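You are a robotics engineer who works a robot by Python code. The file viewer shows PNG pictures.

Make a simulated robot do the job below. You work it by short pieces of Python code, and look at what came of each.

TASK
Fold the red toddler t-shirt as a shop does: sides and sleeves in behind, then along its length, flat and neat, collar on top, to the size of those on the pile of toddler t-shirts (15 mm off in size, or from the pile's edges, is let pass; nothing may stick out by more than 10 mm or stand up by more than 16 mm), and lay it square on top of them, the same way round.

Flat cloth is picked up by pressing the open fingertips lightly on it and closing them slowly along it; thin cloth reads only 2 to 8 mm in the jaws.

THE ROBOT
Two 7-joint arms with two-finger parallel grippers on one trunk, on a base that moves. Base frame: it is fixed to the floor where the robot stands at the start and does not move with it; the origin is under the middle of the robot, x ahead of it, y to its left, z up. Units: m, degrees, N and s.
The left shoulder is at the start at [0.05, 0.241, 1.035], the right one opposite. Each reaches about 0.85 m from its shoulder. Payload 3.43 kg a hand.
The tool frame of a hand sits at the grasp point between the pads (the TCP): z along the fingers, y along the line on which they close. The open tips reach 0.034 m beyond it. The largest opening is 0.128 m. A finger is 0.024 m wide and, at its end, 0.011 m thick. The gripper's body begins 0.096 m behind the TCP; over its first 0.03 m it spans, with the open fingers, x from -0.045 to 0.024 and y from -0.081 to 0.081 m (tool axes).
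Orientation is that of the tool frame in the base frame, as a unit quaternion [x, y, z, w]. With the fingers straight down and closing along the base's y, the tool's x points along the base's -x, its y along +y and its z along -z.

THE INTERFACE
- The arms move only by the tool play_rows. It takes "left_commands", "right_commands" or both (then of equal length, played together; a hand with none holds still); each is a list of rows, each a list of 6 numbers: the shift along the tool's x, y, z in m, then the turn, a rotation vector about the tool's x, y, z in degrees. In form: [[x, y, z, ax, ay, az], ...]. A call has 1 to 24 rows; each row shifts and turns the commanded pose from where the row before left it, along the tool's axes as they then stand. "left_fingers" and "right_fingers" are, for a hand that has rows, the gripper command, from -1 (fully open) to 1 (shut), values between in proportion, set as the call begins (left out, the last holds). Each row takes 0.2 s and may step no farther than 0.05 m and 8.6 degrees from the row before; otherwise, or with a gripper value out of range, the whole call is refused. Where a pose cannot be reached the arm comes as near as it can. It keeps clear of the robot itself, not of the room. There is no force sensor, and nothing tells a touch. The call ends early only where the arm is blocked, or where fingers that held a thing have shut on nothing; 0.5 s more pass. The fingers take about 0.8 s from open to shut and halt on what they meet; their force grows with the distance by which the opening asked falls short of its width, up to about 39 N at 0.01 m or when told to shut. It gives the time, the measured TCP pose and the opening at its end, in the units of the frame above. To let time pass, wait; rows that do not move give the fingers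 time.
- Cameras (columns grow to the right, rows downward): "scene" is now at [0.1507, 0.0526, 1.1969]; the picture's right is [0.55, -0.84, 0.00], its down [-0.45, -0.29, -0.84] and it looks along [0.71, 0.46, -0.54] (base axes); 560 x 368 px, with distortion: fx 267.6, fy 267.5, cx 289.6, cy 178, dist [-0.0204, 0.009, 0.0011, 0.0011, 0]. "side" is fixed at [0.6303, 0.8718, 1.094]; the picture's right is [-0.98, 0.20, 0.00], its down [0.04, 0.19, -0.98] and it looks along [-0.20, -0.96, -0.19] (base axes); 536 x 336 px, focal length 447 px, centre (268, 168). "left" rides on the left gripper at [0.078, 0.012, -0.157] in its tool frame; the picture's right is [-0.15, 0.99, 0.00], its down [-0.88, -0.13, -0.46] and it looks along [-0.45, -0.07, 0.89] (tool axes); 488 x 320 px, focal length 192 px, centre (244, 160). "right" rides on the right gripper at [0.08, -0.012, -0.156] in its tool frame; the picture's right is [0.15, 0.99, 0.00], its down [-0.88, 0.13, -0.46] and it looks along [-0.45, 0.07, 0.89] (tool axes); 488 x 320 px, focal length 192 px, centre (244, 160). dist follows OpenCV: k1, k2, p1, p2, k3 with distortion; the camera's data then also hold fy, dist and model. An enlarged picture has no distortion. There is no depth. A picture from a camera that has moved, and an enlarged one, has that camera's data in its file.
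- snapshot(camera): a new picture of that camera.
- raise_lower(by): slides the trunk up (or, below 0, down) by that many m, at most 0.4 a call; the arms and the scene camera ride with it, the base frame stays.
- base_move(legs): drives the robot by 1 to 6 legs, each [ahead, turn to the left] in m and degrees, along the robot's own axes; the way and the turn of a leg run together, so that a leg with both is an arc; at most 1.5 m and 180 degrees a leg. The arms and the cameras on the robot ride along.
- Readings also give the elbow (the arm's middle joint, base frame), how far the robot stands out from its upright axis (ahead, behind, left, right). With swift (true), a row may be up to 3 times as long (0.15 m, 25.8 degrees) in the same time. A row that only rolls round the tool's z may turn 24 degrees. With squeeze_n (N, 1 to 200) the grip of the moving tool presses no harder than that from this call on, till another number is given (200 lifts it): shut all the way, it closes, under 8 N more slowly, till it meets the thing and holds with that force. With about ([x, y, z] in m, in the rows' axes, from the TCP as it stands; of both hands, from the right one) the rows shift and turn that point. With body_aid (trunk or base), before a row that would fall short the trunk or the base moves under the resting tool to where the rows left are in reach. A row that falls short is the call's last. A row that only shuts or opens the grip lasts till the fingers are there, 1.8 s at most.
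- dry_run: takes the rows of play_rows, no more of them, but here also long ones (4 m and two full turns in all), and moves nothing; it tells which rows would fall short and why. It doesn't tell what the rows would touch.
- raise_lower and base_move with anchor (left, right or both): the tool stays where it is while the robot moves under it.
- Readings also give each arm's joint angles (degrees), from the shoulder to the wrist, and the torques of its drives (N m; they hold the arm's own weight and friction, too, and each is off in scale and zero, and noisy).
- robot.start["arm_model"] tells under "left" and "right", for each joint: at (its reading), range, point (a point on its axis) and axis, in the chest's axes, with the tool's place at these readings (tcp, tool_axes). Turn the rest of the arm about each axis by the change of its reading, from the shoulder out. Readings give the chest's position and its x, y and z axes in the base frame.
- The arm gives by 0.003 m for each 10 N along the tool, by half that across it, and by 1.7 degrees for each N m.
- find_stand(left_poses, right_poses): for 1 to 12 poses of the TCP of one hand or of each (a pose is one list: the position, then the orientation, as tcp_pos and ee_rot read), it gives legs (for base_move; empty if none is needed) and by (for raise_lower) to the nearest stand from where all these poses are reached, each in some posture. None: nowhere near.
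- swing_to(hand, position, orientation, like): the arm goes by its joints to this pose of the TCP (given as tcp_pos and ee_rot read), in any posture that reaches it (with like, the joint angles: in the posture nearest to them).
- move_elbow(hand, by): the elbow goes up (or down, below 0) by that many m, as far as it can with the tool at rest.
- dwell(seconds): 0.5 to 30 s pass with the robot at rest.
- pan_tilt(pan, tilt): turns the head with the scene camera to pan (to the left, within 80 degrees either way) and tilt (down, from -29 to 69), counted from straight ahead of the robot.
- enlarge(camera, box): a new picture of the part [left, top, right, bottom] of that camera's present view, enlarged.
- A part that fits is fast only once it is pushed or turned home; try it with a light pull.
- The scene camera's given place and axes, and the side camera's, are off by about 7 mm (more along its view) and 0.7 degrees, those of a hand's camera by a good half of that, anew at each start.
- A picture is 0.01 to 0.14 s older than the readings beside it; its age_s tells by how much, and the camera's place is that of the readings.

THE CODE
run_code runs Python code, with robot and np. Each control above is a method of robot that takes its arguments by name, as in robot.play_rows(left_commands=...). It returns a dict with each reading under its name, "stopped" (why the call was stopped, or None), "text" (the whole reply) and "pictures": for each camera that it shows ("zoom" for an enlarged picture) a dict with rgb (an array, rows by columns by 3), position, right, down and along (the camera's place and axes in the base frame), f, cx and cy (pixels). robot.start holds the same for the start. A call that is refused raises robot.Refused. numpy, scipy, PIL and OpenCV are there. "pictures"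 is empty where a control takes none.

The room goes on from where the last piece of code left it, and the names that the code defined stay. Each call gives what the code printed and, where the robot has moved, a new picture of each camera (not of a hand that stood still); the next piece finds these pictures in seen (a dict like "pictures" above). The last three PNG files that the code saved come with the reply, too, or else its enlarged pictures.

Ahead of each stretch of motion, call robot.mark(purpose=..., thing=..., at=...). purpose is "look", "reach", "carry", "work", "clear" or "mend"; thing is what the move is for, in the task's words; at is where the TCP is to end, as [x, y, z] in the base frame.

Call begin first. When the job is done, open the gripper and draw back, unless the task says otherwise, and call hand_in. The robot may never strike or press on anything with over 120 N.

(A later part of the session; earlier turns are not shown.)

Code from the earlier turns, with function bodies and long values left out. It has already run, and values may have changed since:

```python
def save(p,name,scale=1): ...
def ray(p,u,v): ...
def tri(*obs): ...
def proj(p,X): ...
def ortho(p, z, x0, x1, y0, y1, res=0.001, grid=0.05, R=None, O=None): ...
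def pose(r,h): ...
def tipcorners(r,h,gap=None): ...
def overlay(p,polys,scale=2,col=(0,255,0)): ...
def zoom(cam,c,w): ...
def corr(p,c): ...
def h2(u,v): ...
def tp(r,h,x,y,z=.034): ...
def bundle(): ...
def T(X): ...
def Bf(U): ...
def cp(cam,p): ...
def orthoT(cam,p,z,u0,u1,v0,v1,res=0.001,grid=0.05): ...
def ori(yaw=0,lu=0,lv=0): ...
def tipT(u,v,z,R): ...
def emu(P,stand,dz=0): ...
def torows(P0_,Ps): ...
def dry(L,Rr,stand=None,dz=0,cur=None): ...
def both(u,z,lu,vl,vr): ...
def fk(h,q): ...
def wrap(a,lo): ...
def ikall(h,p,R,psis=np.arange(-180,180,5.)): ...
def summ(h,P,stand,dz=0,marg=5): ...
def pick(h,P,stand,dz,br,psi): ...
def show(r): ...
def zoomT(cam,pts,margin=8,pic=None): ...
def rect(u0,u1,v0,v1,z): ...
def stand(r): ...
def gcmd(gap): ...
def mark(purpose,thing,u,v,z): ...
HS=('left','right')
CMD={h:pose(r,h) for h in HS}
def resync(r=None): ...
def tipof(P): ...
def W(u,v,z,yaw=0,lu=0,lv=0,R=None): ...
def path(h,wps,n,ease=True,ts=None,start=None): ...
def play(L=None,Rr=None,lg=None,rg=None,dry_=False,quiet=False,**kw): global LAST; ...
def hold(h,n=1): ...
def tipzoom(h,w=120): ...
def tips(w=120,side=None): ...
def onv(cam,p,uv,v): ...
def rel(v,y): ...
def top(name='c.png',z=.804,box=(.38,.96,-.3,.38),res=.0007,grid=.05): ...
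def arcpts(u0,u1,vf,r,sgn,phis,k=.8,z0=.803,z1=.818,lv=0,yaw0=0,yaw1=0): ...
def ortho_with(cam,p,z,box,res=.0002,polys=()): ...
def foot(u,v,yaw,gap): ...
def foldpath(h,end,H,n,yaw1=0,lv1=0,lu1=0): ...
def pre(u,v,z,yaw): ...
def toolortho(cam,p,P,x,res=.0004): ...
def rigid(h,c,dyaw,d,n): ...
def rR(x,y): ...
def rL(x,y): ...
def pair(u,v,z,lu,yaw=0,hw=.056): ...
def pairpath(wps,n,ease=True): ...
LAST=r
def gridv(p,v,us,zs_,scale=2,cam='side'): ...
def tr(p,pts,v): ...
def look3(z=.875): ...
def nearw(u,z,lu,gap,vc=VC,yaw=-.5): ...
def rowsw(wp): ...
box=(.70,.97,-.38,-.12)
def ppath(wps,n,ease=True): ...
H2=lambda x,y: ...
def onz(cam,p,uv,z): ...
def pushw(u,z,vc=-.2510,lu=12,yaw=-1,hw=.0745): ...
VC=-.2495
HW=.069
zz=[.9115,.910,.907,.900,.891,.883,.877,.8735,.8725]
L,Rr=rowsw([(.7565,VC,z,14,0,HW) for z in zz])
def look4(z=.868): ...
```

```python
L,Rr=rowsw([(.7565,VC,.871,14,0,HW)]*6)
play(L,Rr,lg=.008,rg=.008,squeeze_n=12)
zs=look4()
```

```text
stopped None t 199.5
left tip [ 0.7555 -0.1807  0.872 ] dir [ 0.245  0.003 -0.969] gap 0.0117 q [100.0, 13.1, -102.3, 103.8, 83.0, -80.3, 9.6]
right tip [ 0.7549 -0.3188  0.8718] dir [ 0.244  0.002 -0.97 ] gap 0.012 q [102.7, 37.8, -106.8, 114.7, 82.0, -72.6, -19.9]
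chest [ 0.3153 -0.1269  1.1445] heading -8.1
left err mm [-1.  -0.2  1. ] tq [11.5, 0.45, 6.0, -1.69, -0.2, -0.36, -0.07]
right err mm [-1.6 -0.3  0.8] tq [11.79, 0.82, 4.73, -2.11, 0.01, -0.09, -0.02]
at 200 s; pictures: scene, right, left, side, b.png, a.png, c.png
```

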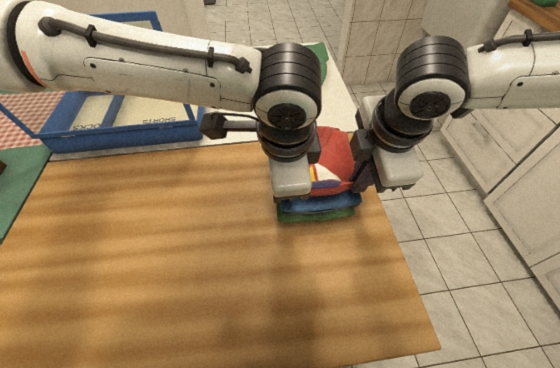

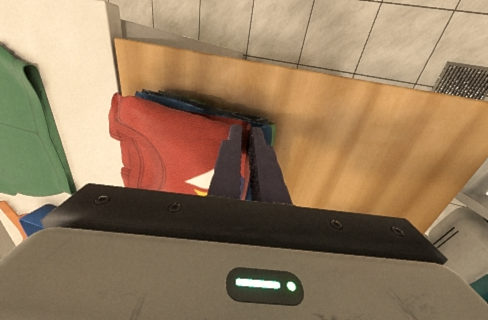

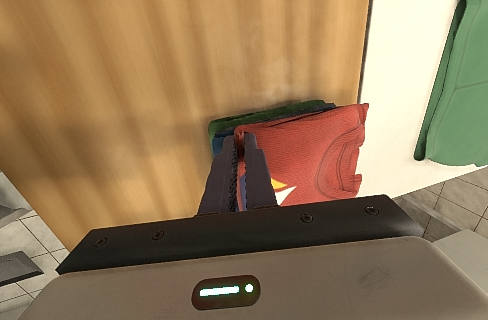

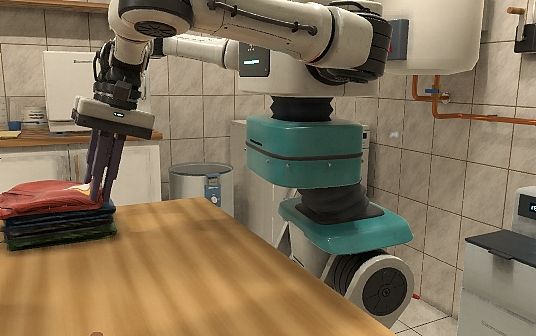

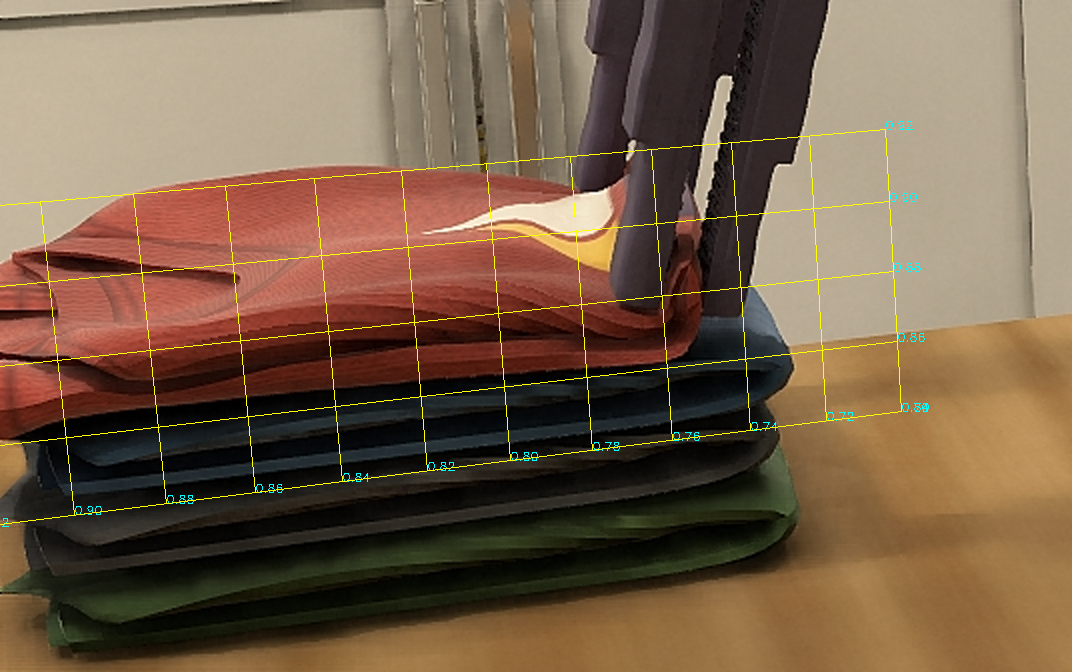

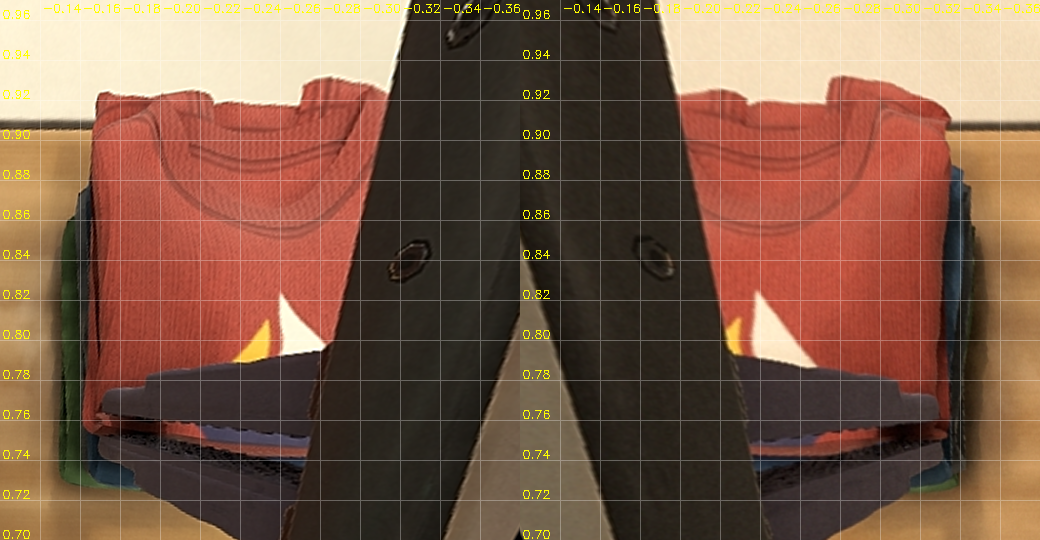

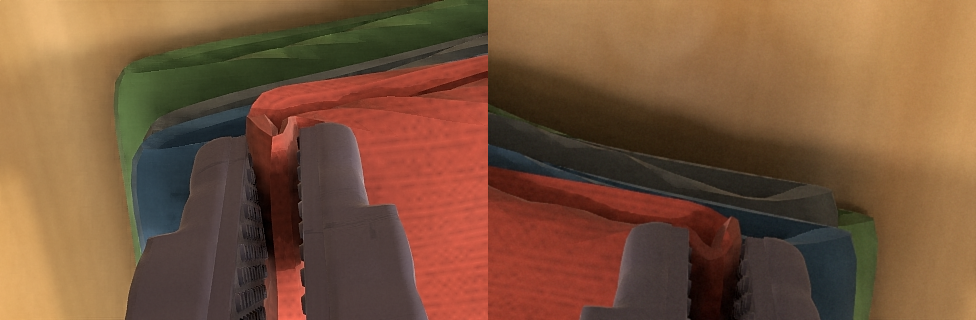

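```python
mark('work','pull the red t-shirt square on the pile',.731,-.2525,.88)
L,Rr=pairpath([(.7555,VC,.877,14,0,HW),(.748,VC-.001,.8815,14,0,HW),(.732,-.2525,.881,14,0,HW)],10)
play(L,Rr)
box=(.68,.95,-.38,-.12)
zs=look4()
```

```text
stopped None t 202.0
left tip [ 0.7322 -0.1833  0.8817] dir [ 0.245 -0.    -0.97 ] gap 0.009 q [101.7, 12.4, -101.6, 107.6, 84.3, -81.2, 13.8]
right tip [ 0.7309 -0.3222  0.8816] dir [ 0.244  0.002 -0.97 ] gap 0.0087 q [104.1, 40.5, -106.1, 120.4, 82.2, -74.2, -17.2]
chest [ 0.3156 -0.127   1.1447] heading -8.1
left err mm [0.2 0.2 0.7] tq [10.7, -0.05, 7.37, -1.33, -0.2, -0.35, -0.09]
right err mm [-1.1 -0.7  0.6] tq [11.91, 0.45, 4.92, -2.26, 0.01, -0.08, -0.07]
at 202 s; pictures: scene, right, left, side, b.png, a.png, c.png
```

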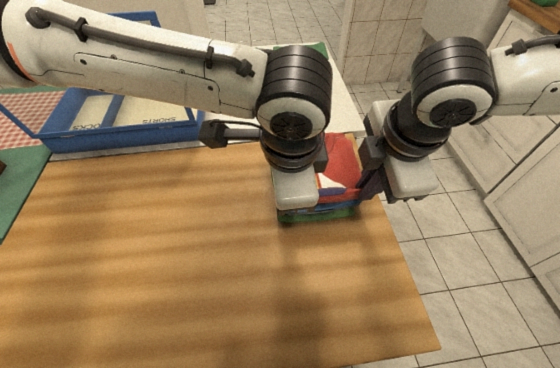

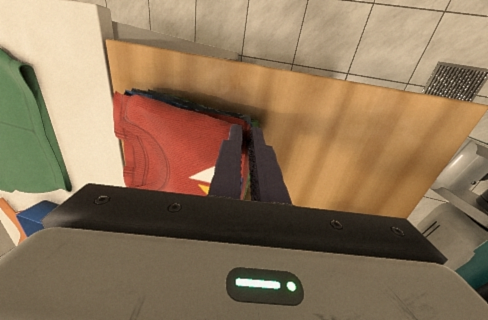

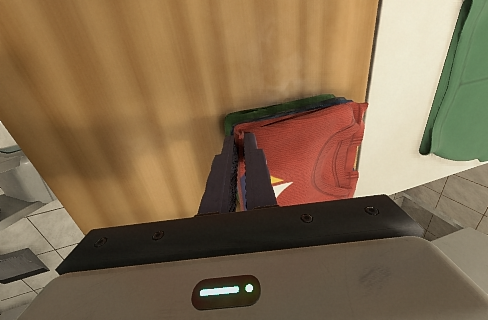

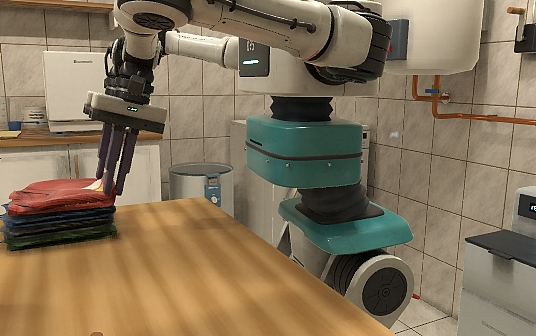

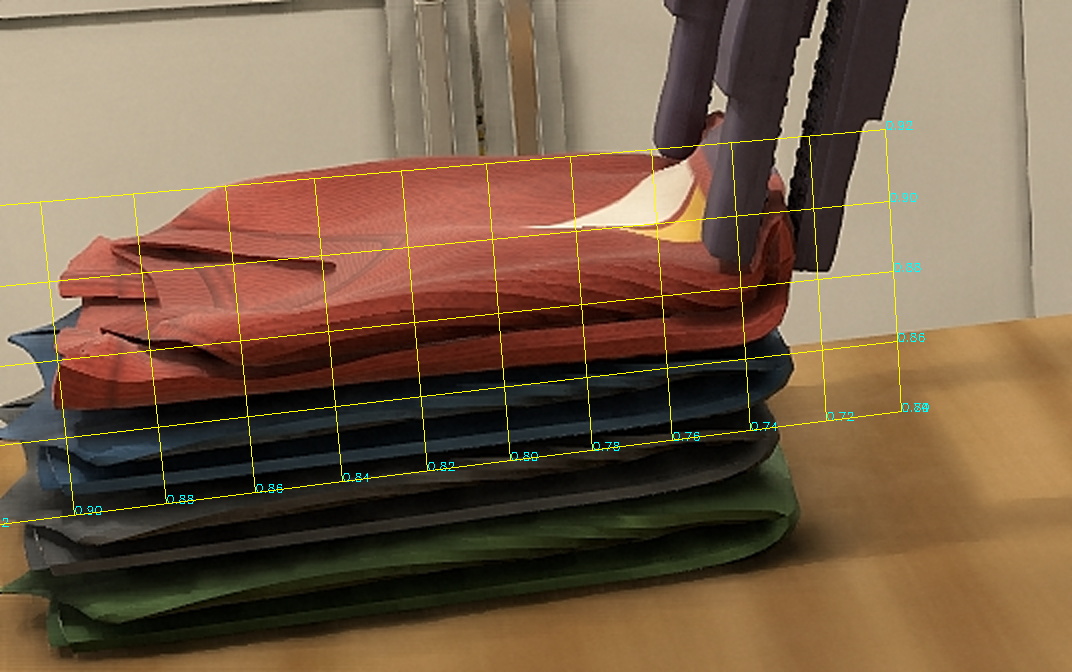

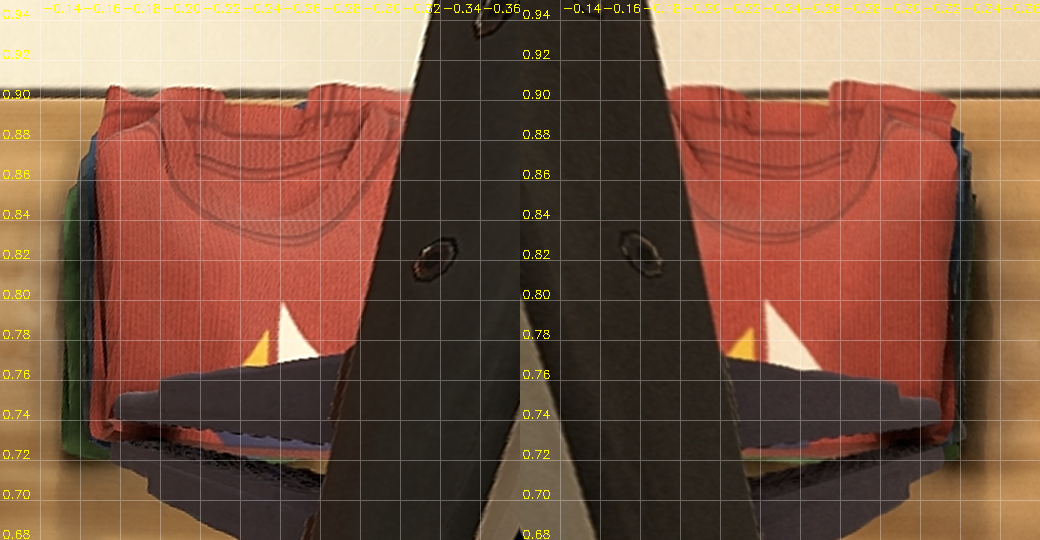

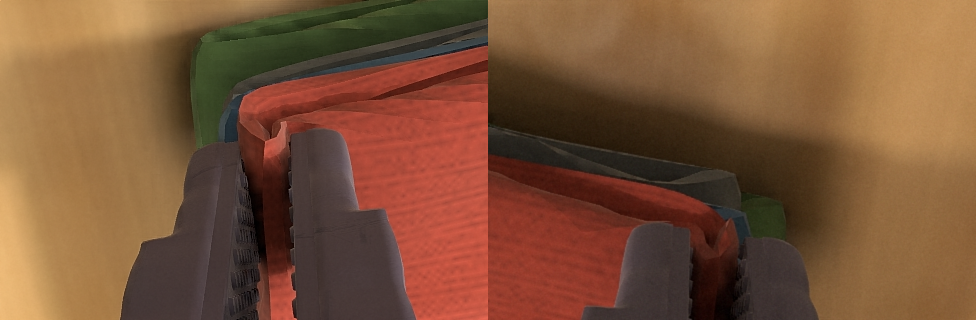

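```python
VC=-.2525
mark('work','smooth the collar half of the red t-shirt over its hem',.735,VC,.872)
L,Rr=pairpath([(.7335,VC,.877,6,0,HW),(.735,VC,.8718,1,0,HW)],5)
play(L,Rr,quiet=True)
print([ (1000*(tipof(pose(LAST,h))[0]-tipof(CMD[h])[0])).round(1) for h in HS])
play(hold('left',3),hold('right',3),lg=.044,rg=.044)
zs=look4()
```

```text
[array([-0.9, -0.5,  1.4]), array([-2.4, -0.2,  1.7])]
stopped None t 204.8
left tip [ 0.7344 -0.1836  0.8725] dir [ 0.021 -0.001 -1.   ] gap 0.0438 q [97.1, 13.5, -98.5, 96.0, 95.0, -82.4, -0.2]
right tip [ 0.733  -0.3223  0.8722] dir [ 0.02  0.   -1.  ] gap 0.0438 q [101.3, 35.2, -104.4, 105.8, 95.8, -79.4, -29.3]
chest [ 0.3155 -0.1269  1.1447] heading -8.1
left err mm [-0.6 -0.1  0.7] tq [12.46, -0.25, 7.37, -1.35, -0.12, -0.16, -0.13]
right err mm [-2.  -0.8  0.4] tq [12.74, 0.78, 5.14, -2.36, 0.12, -0.02, -0.03]
at 205 s; pictures: scene, right, left, side, b.png, a.png, c.png
```

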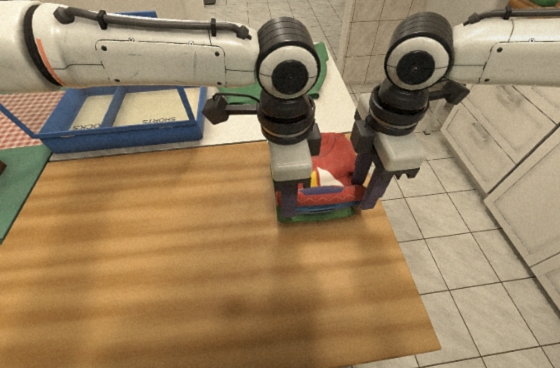

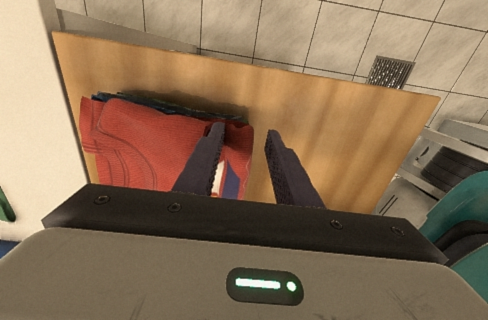

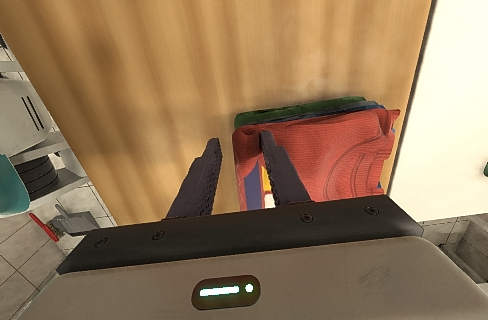

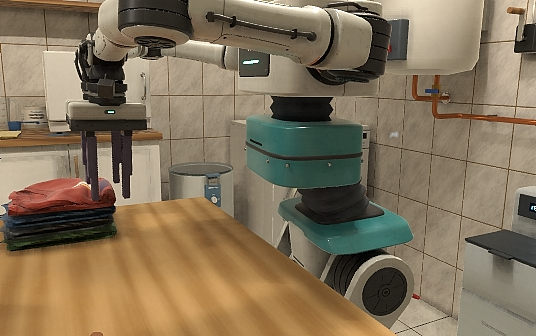

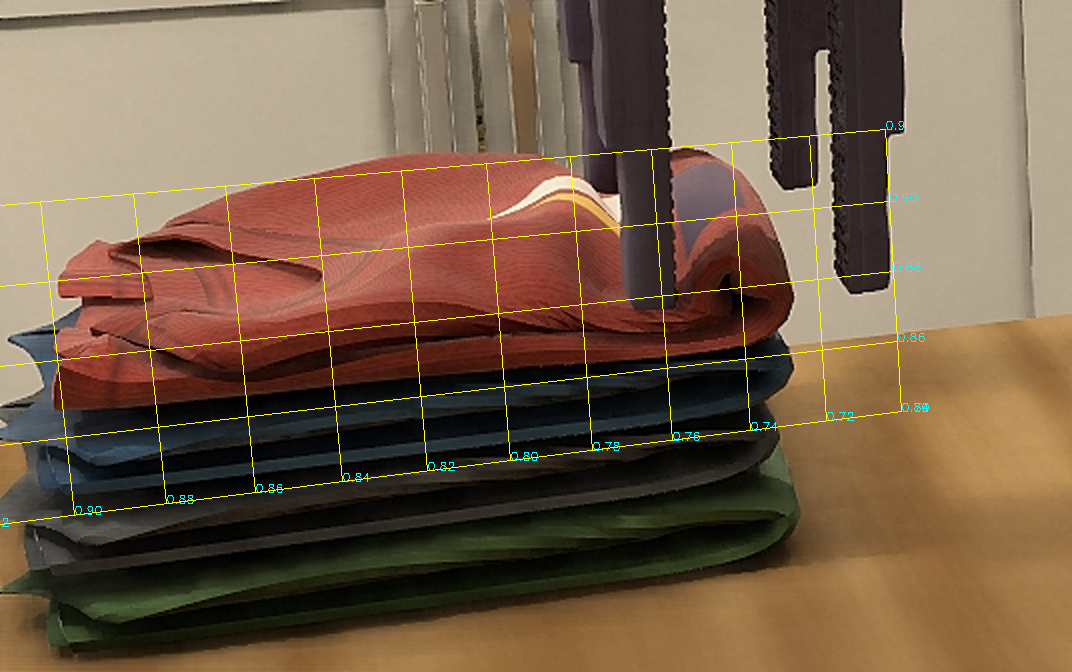

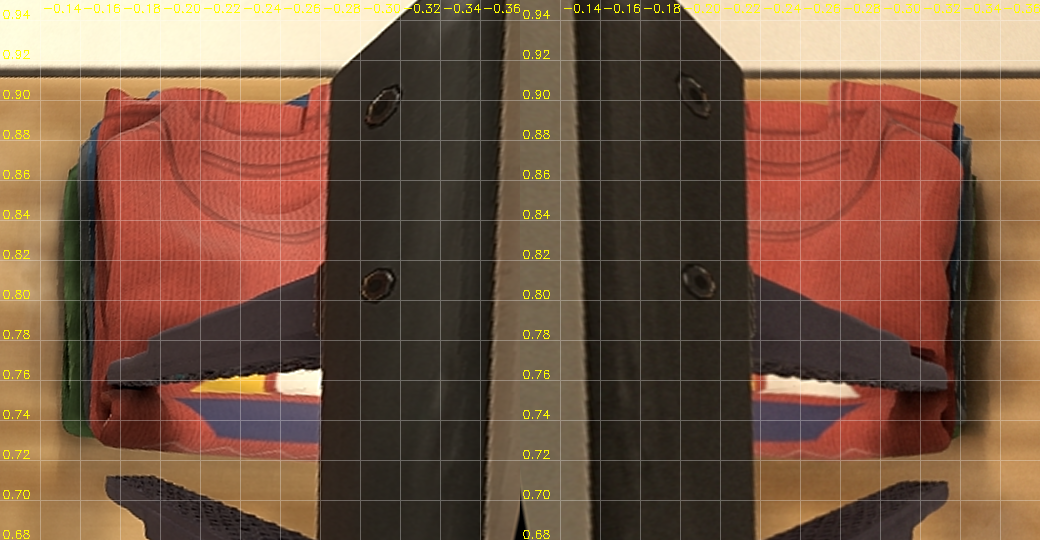

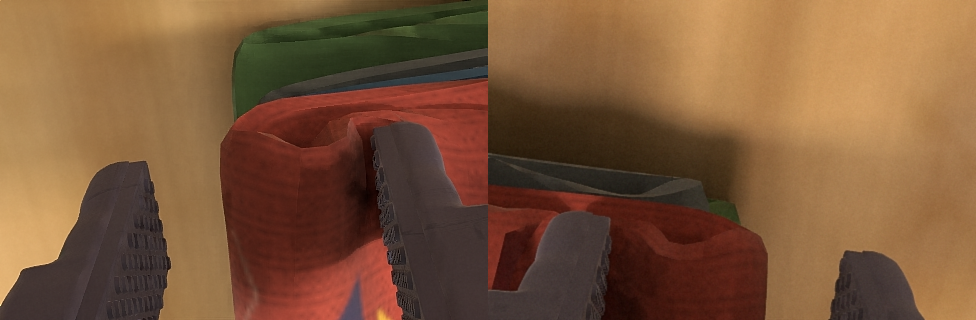

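```python
VC=-.253;HW=.071
mark('reach','side edges of the red t-shirt near the shoulders',.828,VC,.872)
L,Rr=pairpath([(.740,VC,.890,1,0,.0695),(.752,VC,.916,1,0,.070)],3)
play(L,Rr,quiet=True)
L,Rr=pairpath([(.790,VC,.922,1,0,HW),(.820,VC,.905,1,0,HW),(.828,VC,.885,1,0,HW),(.829,VC,.8725,1,0,HW)],10)
play(L,Rr,lg=.003,rg=.003,squeeze_n=200)
zs=look4()
```

```text
stopped None t 208.8
left tip [ 0.8285 -0.1816  0.8725] dir [ 0.014  0.001 -1.   ] gap 0.0024 q [94.8, 9.9, -97.8, 73.4, 95.9, -84.4, -19.1]
right tip [ 0.8278 -0.3244  0.8728] dir [ 0.017  0.001 -1.   ] gap 0.0024 q [98.9, 24.2, -104.1, 79.5, 99.2, -80.6, -44.7]
chest [ 0.3155 -0.1269  1.1446] heading -8.1
left err mm [-0.5  0.4  0. ] tq [13.69, -0.84, 6.69, -1.26, 0.08, -0.16, -0.09]
right err mm [-1.2 -0.4  0.3] tq [14.73, 0.17, 4.94, -2.53, 0.18, -0.05, -0.01]
at 209 s; pictures: scene, right, left, side, b.png, a.png, c.png
```

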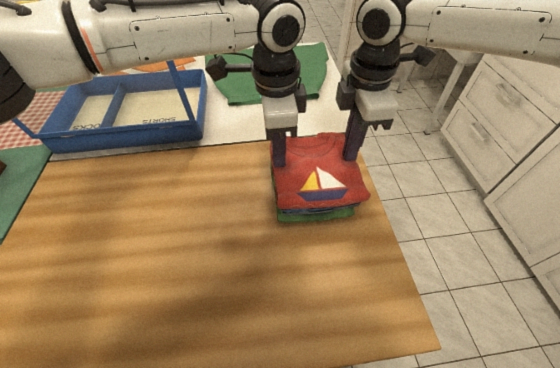

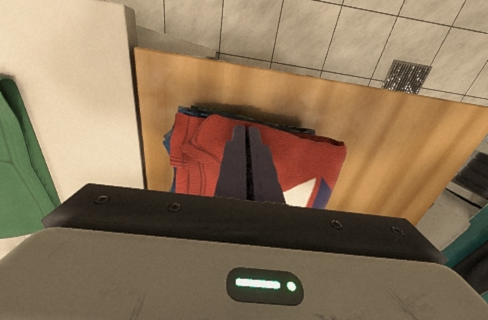

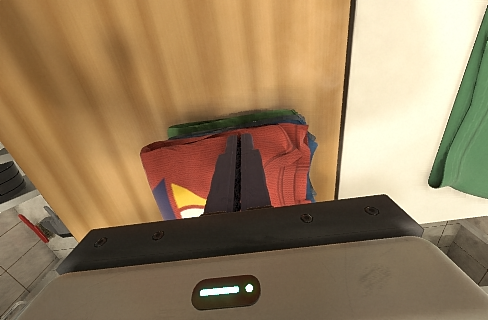

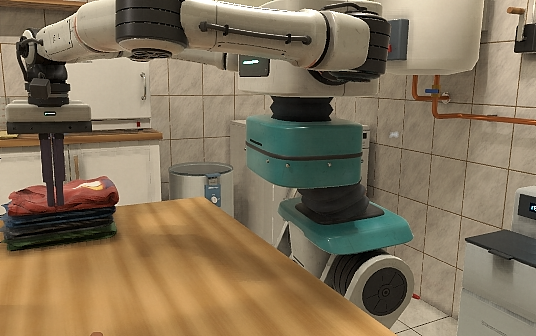

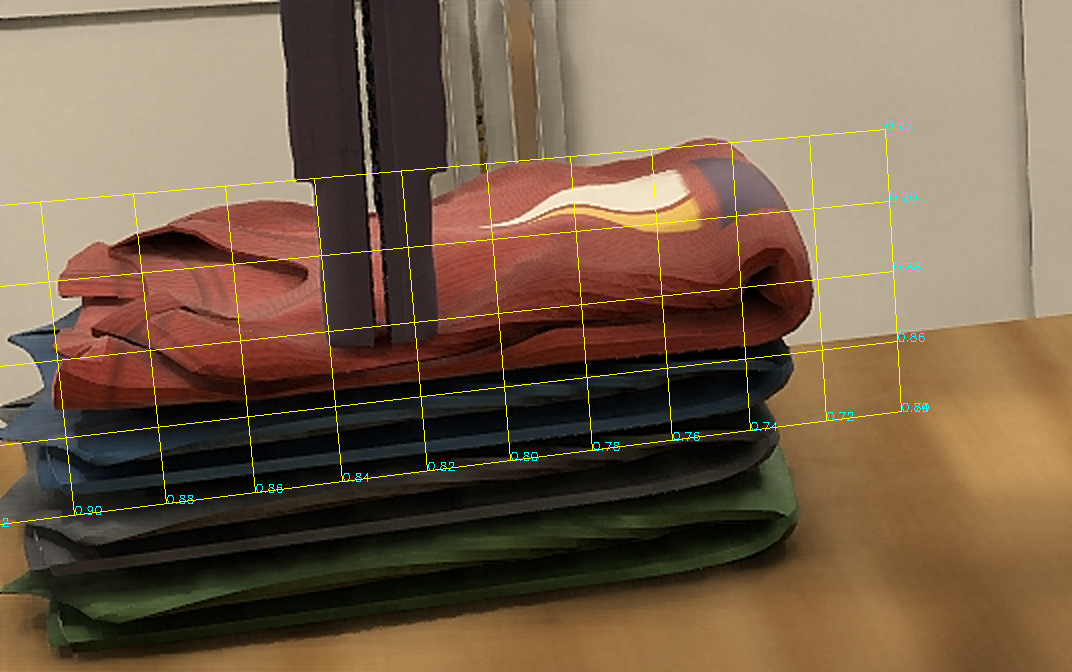

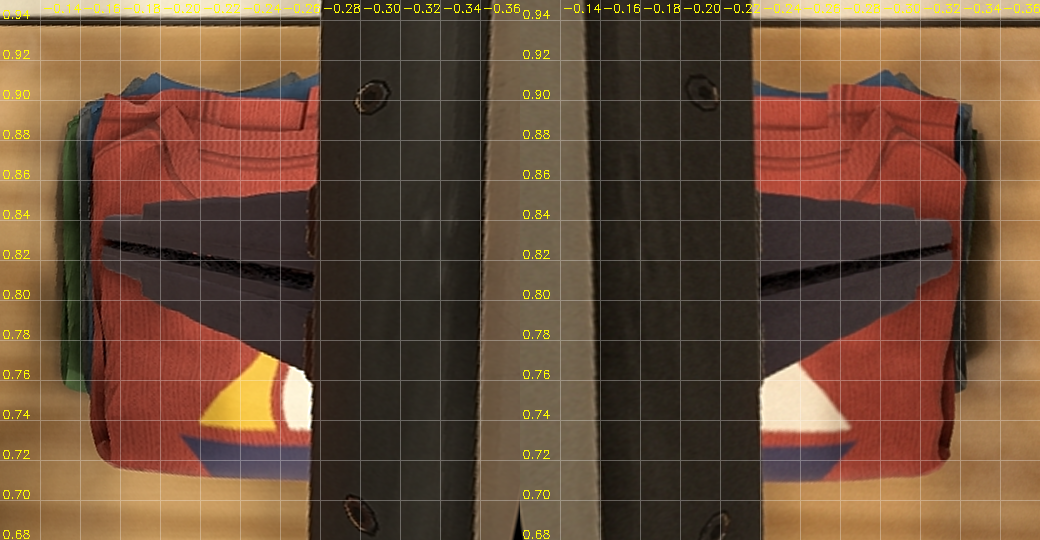

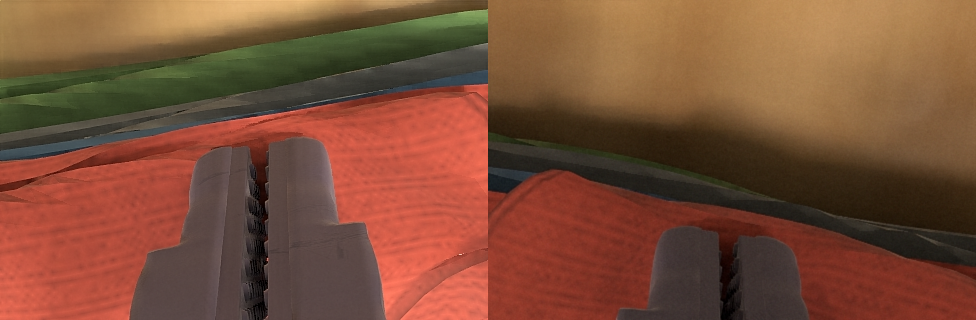

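```python
mark('work','smooth the collar half of the red t-shirt over its hem',.866,VC,.869)
L,Rr=pairpath([(.8295,VC,.8693,1,0,HW),(.851,VC,.8688,1,0,HW)],9)
play(L,Rr)
zs=look4()
```

```text
stopped None t 211.1
left tip [ 0.8503 -0.1821  0.8702] dir [ 0.013 -0.    -1.   ] gap 0.0027 q [93.8, 7.9, -97.4, 66.4, 95.7, -84.9, -24.0]
right tip [ 0.8485 -0.3247  0.8699] dir [ 0.016 -0.001 -1.   ] gap 0.0024 q [97.4, 21.2, -103.4, 72.4, 99.3, -81.3, -48.6]
chest [ 0.3151 -0.1268  1.1446] heading -8.1
left err mm [-0.7 -0.1  1.4] tq [13.54, 0.14, 5.98, -1.33, -0.54, 0.04, -0.02]
right err mm [-2.5 -0.7  1.1] tq [14.74, 0.34, 4.35, -3.22, -0.12, 0.25, -0.08]
at 211 s; pictures: scene, right, left, side, b.png, a.png, c.png
```

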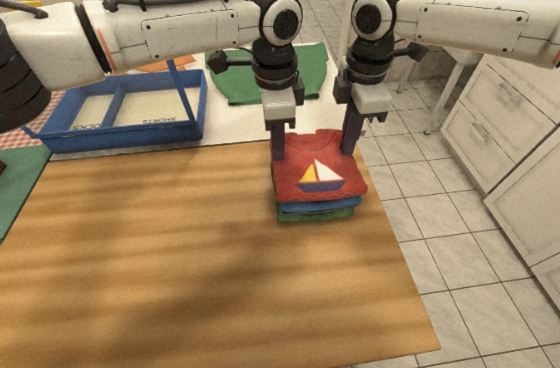

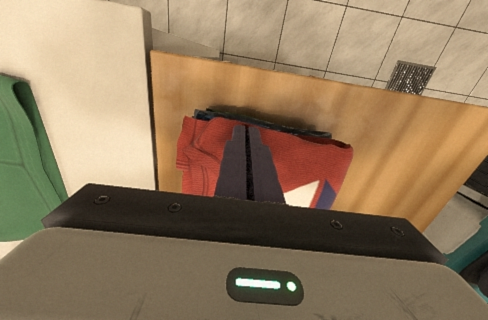

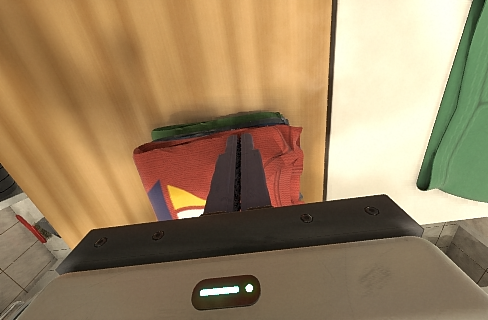

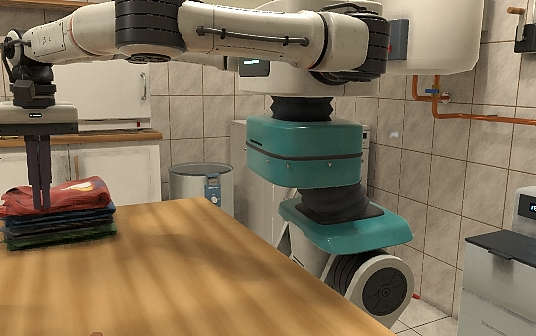

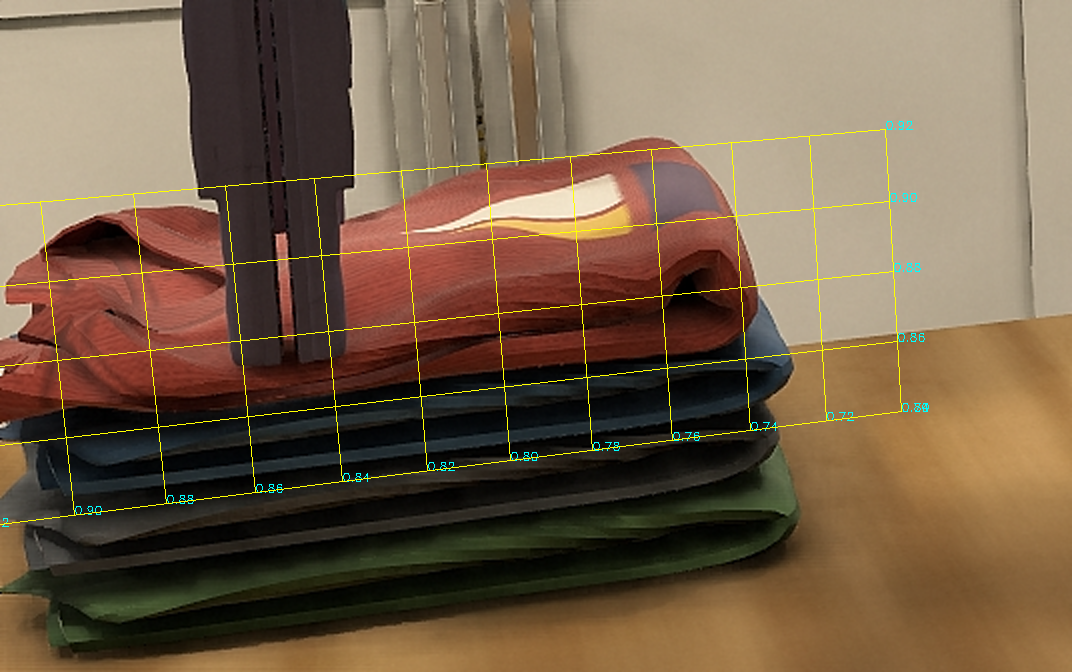

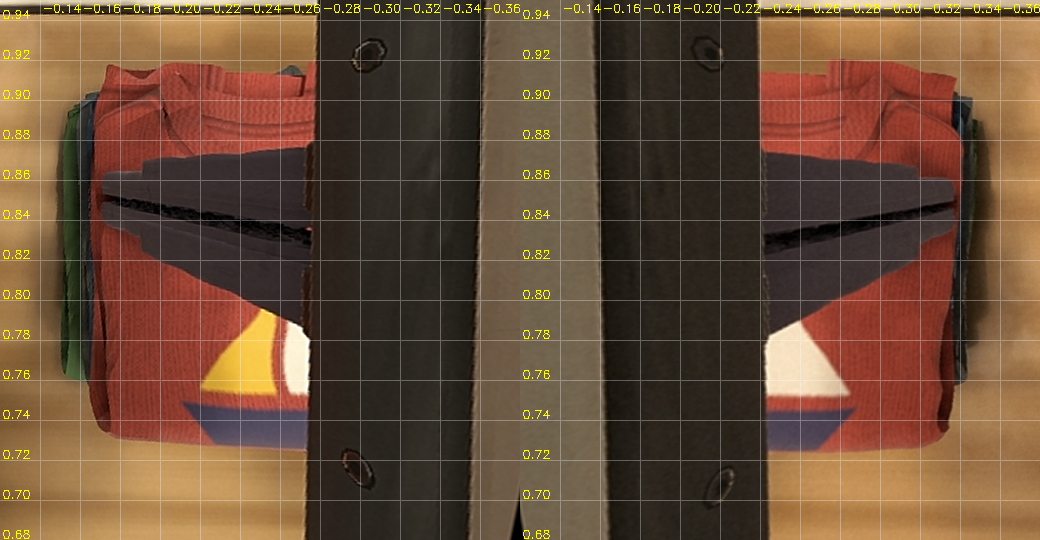

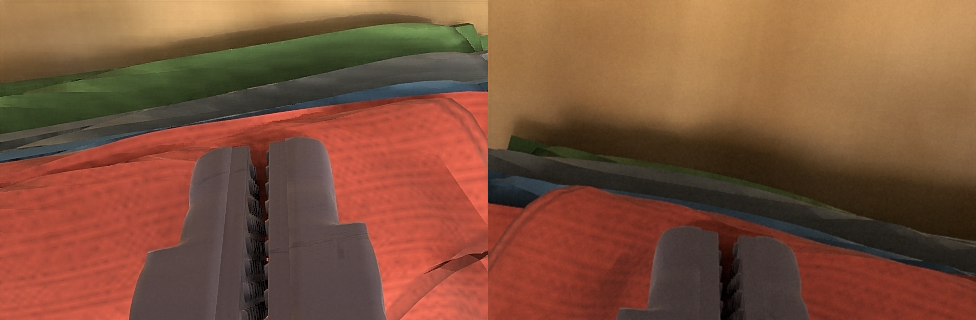

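```python
mark('mend','slide the red t-shirt back square on the pile',.832,VC,.869)
L,Rr=pairpath([(.839,VC,.8685,1,0,HW)],5)
play(L,Rr)
zs=look4()
```

```text
stopped None t 212.6
left tip [ 0.84   -0.1815  0.8696] dir [ 0.018 -0.001 -1.   ] gap 0.0024 q [94.9, 9.1, -98.9, 70.6, 96.2, -83.5, -21.0]
right tip [ 0.8381 -0.3243  0.8696] dir [ 0.02  0.   -1.  ] gap 0.0024 q [97.8, 23.0, -103.5, 76.4, 98.7, -80.8, -46.2]
chest [ 0.3155 -0.1269  1.1449] heading -8.1
left err mm [1.  0.5 1.1] tq [12.14, -1.59, 6.11, -0.87, 0.79, -0.35, -0.14]
right err mm [-0.9 -0.3  1.1] tq [13.95, 0.84, 3.96, -1.54, 0.5, -0.33, 0.0]
at 213 s; pictures: scene, right, left, side, b.png, a.png, c.png
```

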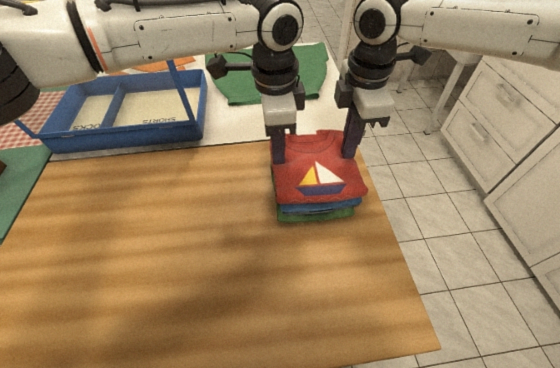

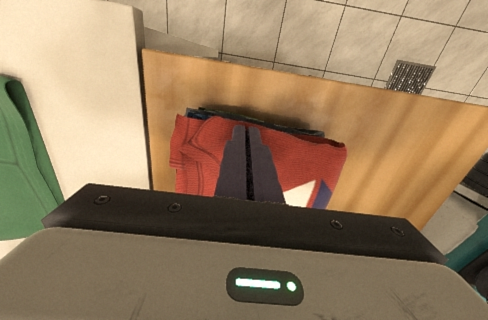

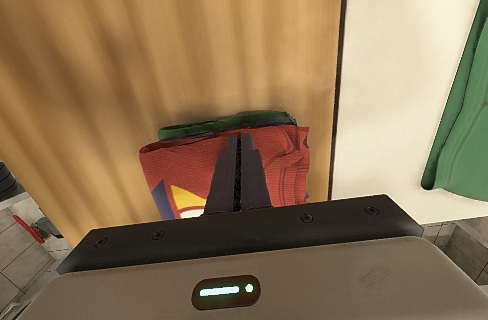

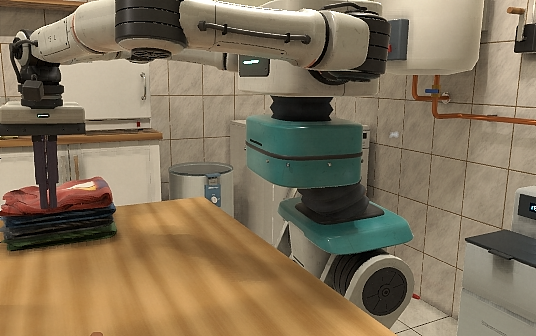

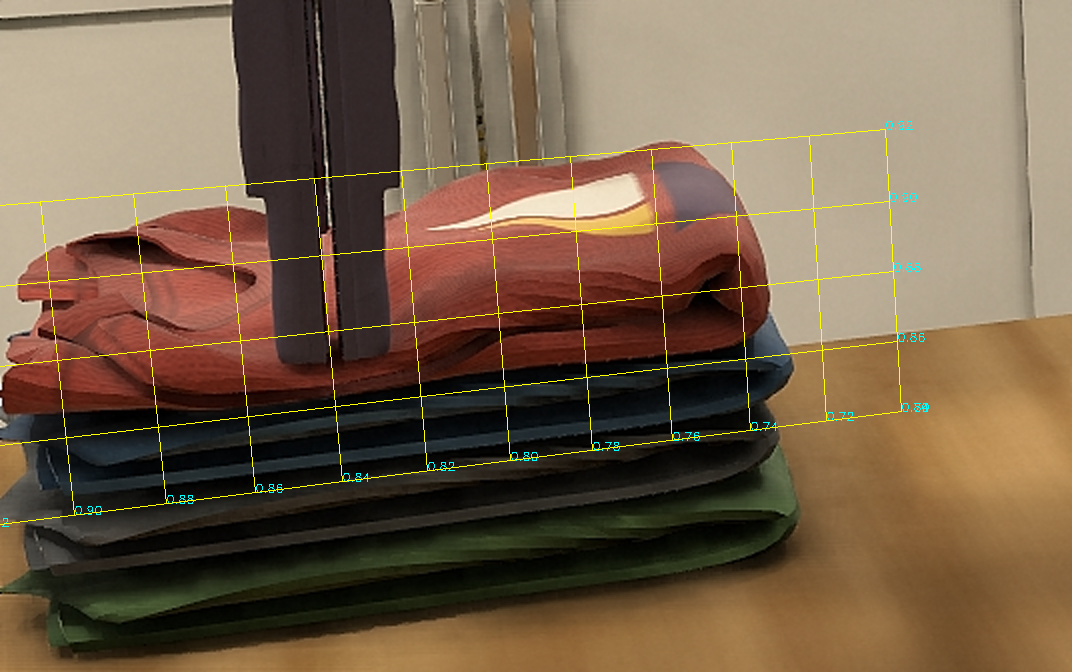

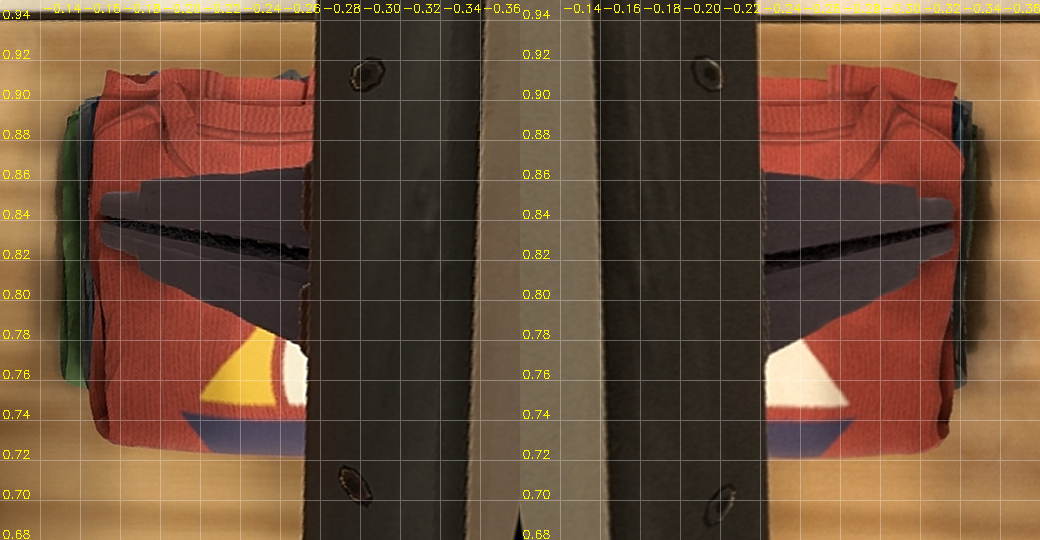

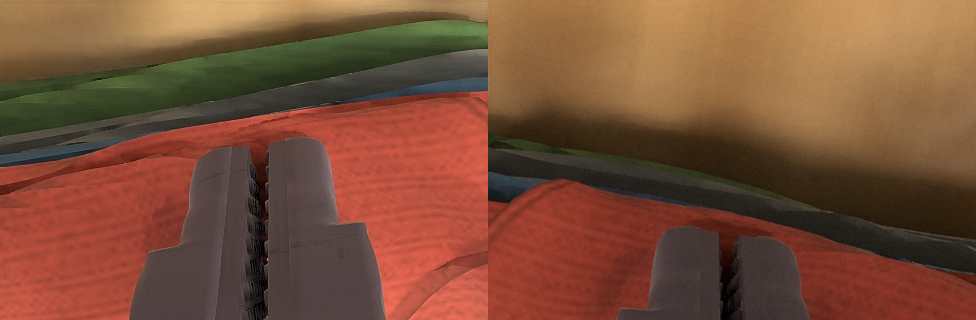

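```python
L,Rr=pairpath([(.828,VC,.8683,1,0,HW)],5)
play(L,Rr)
zs=look4()
```

```text
stopped None t 214.0
left tip [ 0.8289 -0.1814  0.8695] dir [ 0.021 -0.001 -1.   ] gap 0.0024 q [95.0, 10.0, -98.7, 73.9, 95.9, -83.4, -18.6]
right tip [ 0.8267 -0.3246  0.8694] dir [ 0.02  0.   -1.  ] gap 0.0024 q [98.0, 24.7, -103.4, 80.2, 98.2, -80.6, -44.2]
chest [ 0.3155 -0.1269  1.1449] heading -8.1
left err mm [0.9 0.6 1.2] tq [12.09, -0.61, 5.89, -1.01, 0.84, -0.41, -0.18]
right err mm [-1.3 -0.6  1.1] tq [13.49, 0.73, 4.07, -1.39, 0.45, -0.32, -0.03]
at 214 s; pictures: scene, right, left, side, b.png, a.png, c.png
```

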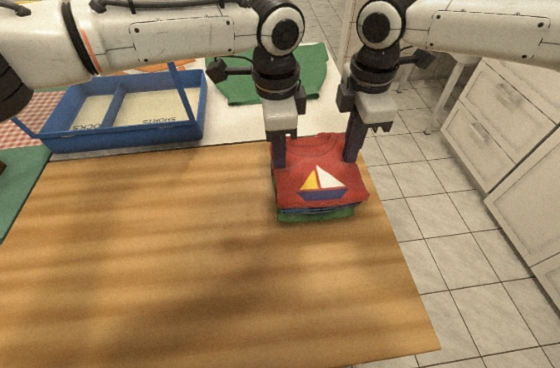

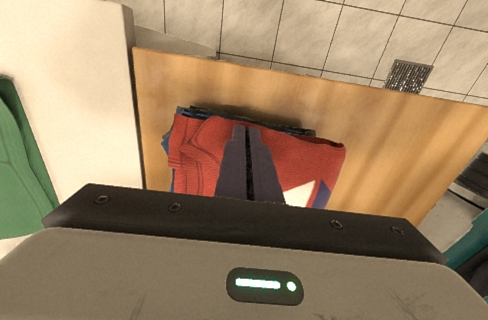

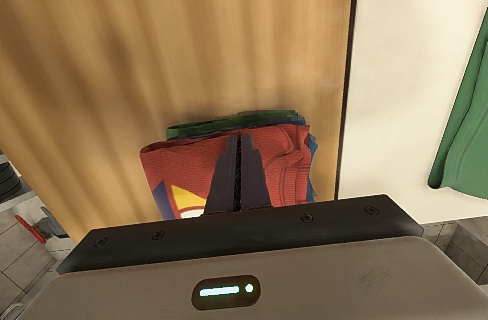

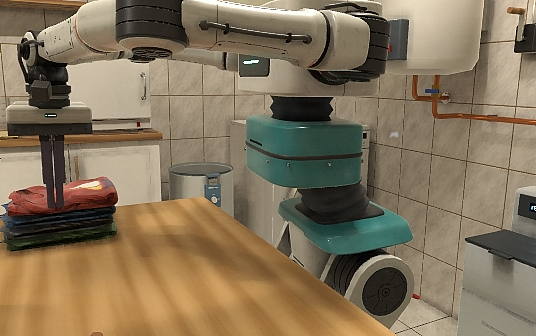

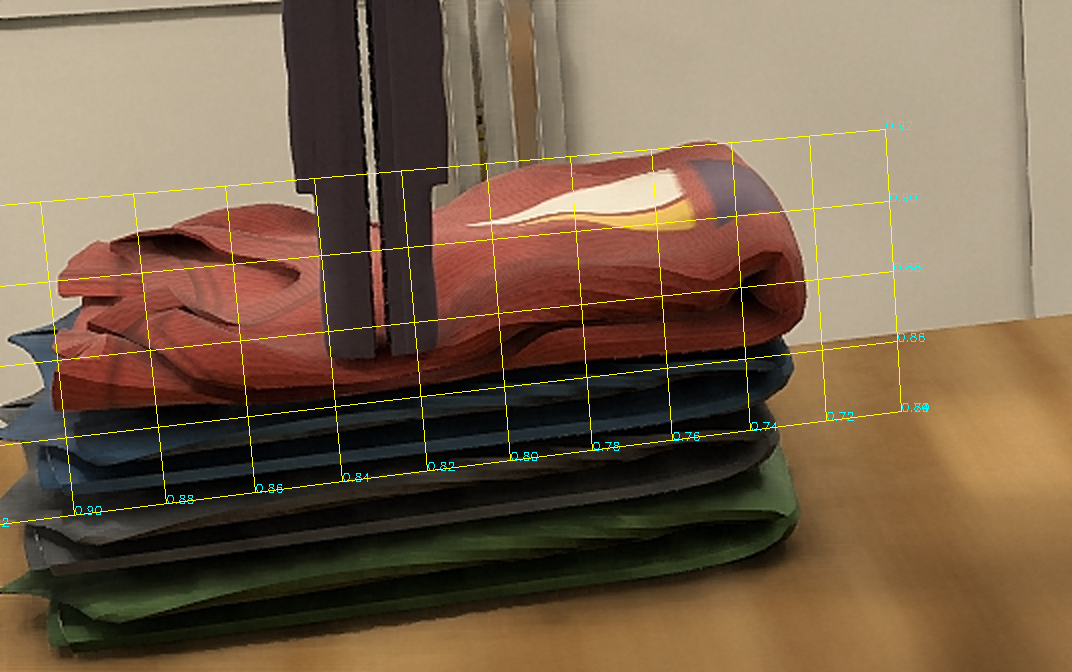

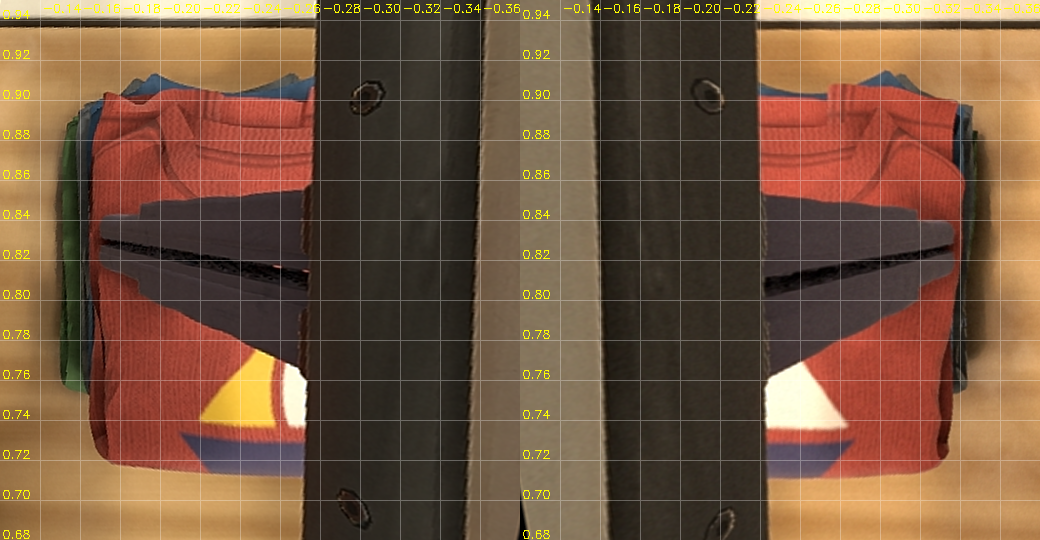

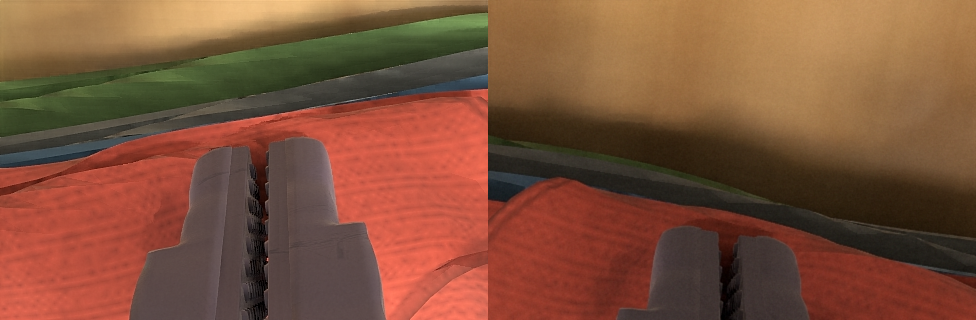

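```python
VC=-.252;HW=.060;G=.095
def tread(un,zn,zf,G=G,hw=None,vc=None):
    D=G+.011;a=np.arcsin((zf-zn)/D)
    return (un+D/2*np.cos(a),VC if vc is None else vc,(zn+zf)/2,np.degrees(a),0,hw or HW)
mark('reach','fold and shoulders of the red t-shirt',.785,VC,.887)
L,Rr=pairpath([(.828,-.253,.885,1,0,.071),(.820,-.253,.912,0,0,.069)],3)
play(L,Rr,quiet=True)
L,Rr=pairpath([(.798,VC,.920,-4,0,.064),tread(.731,.917,.900),tread(.7315,.899,.8775)],9)
play(L,Rr,lg=G,rg=G)
zs=look4()
```

```text
stopped None t 217.7
left tip [ 0.7829 -0.1921  0.8884] dir [-0.203  0.003 -0.979] gap 0.0951 q [94.1, 6.9, -95.1, 67.3, 106.4, -91.8, -21.9]
right tip [ 0.7813 -0.313   0.8883] dir [-0.204  0.004 -0.979] gap 0.0948 q [98.1, 21.2, -101.7, 74.7, 108.0, -92.1, -46.5]
chest [ 0.3155 -0.127   1.1446] heading -8.1
left err mm [-0.5 -0.1  0.2] tq [13.99, 0.44, 6.7, -0.73, 0.36, -0.2, -0.06]
right err mm [-2.1 -1.   0.1] tq [14.66, 0.31, 5.14, -2.68, 0.43, -0.26, -0.08]
at 218 s; pictures: scene, right, left, side, b.png, a.png, c.png
```

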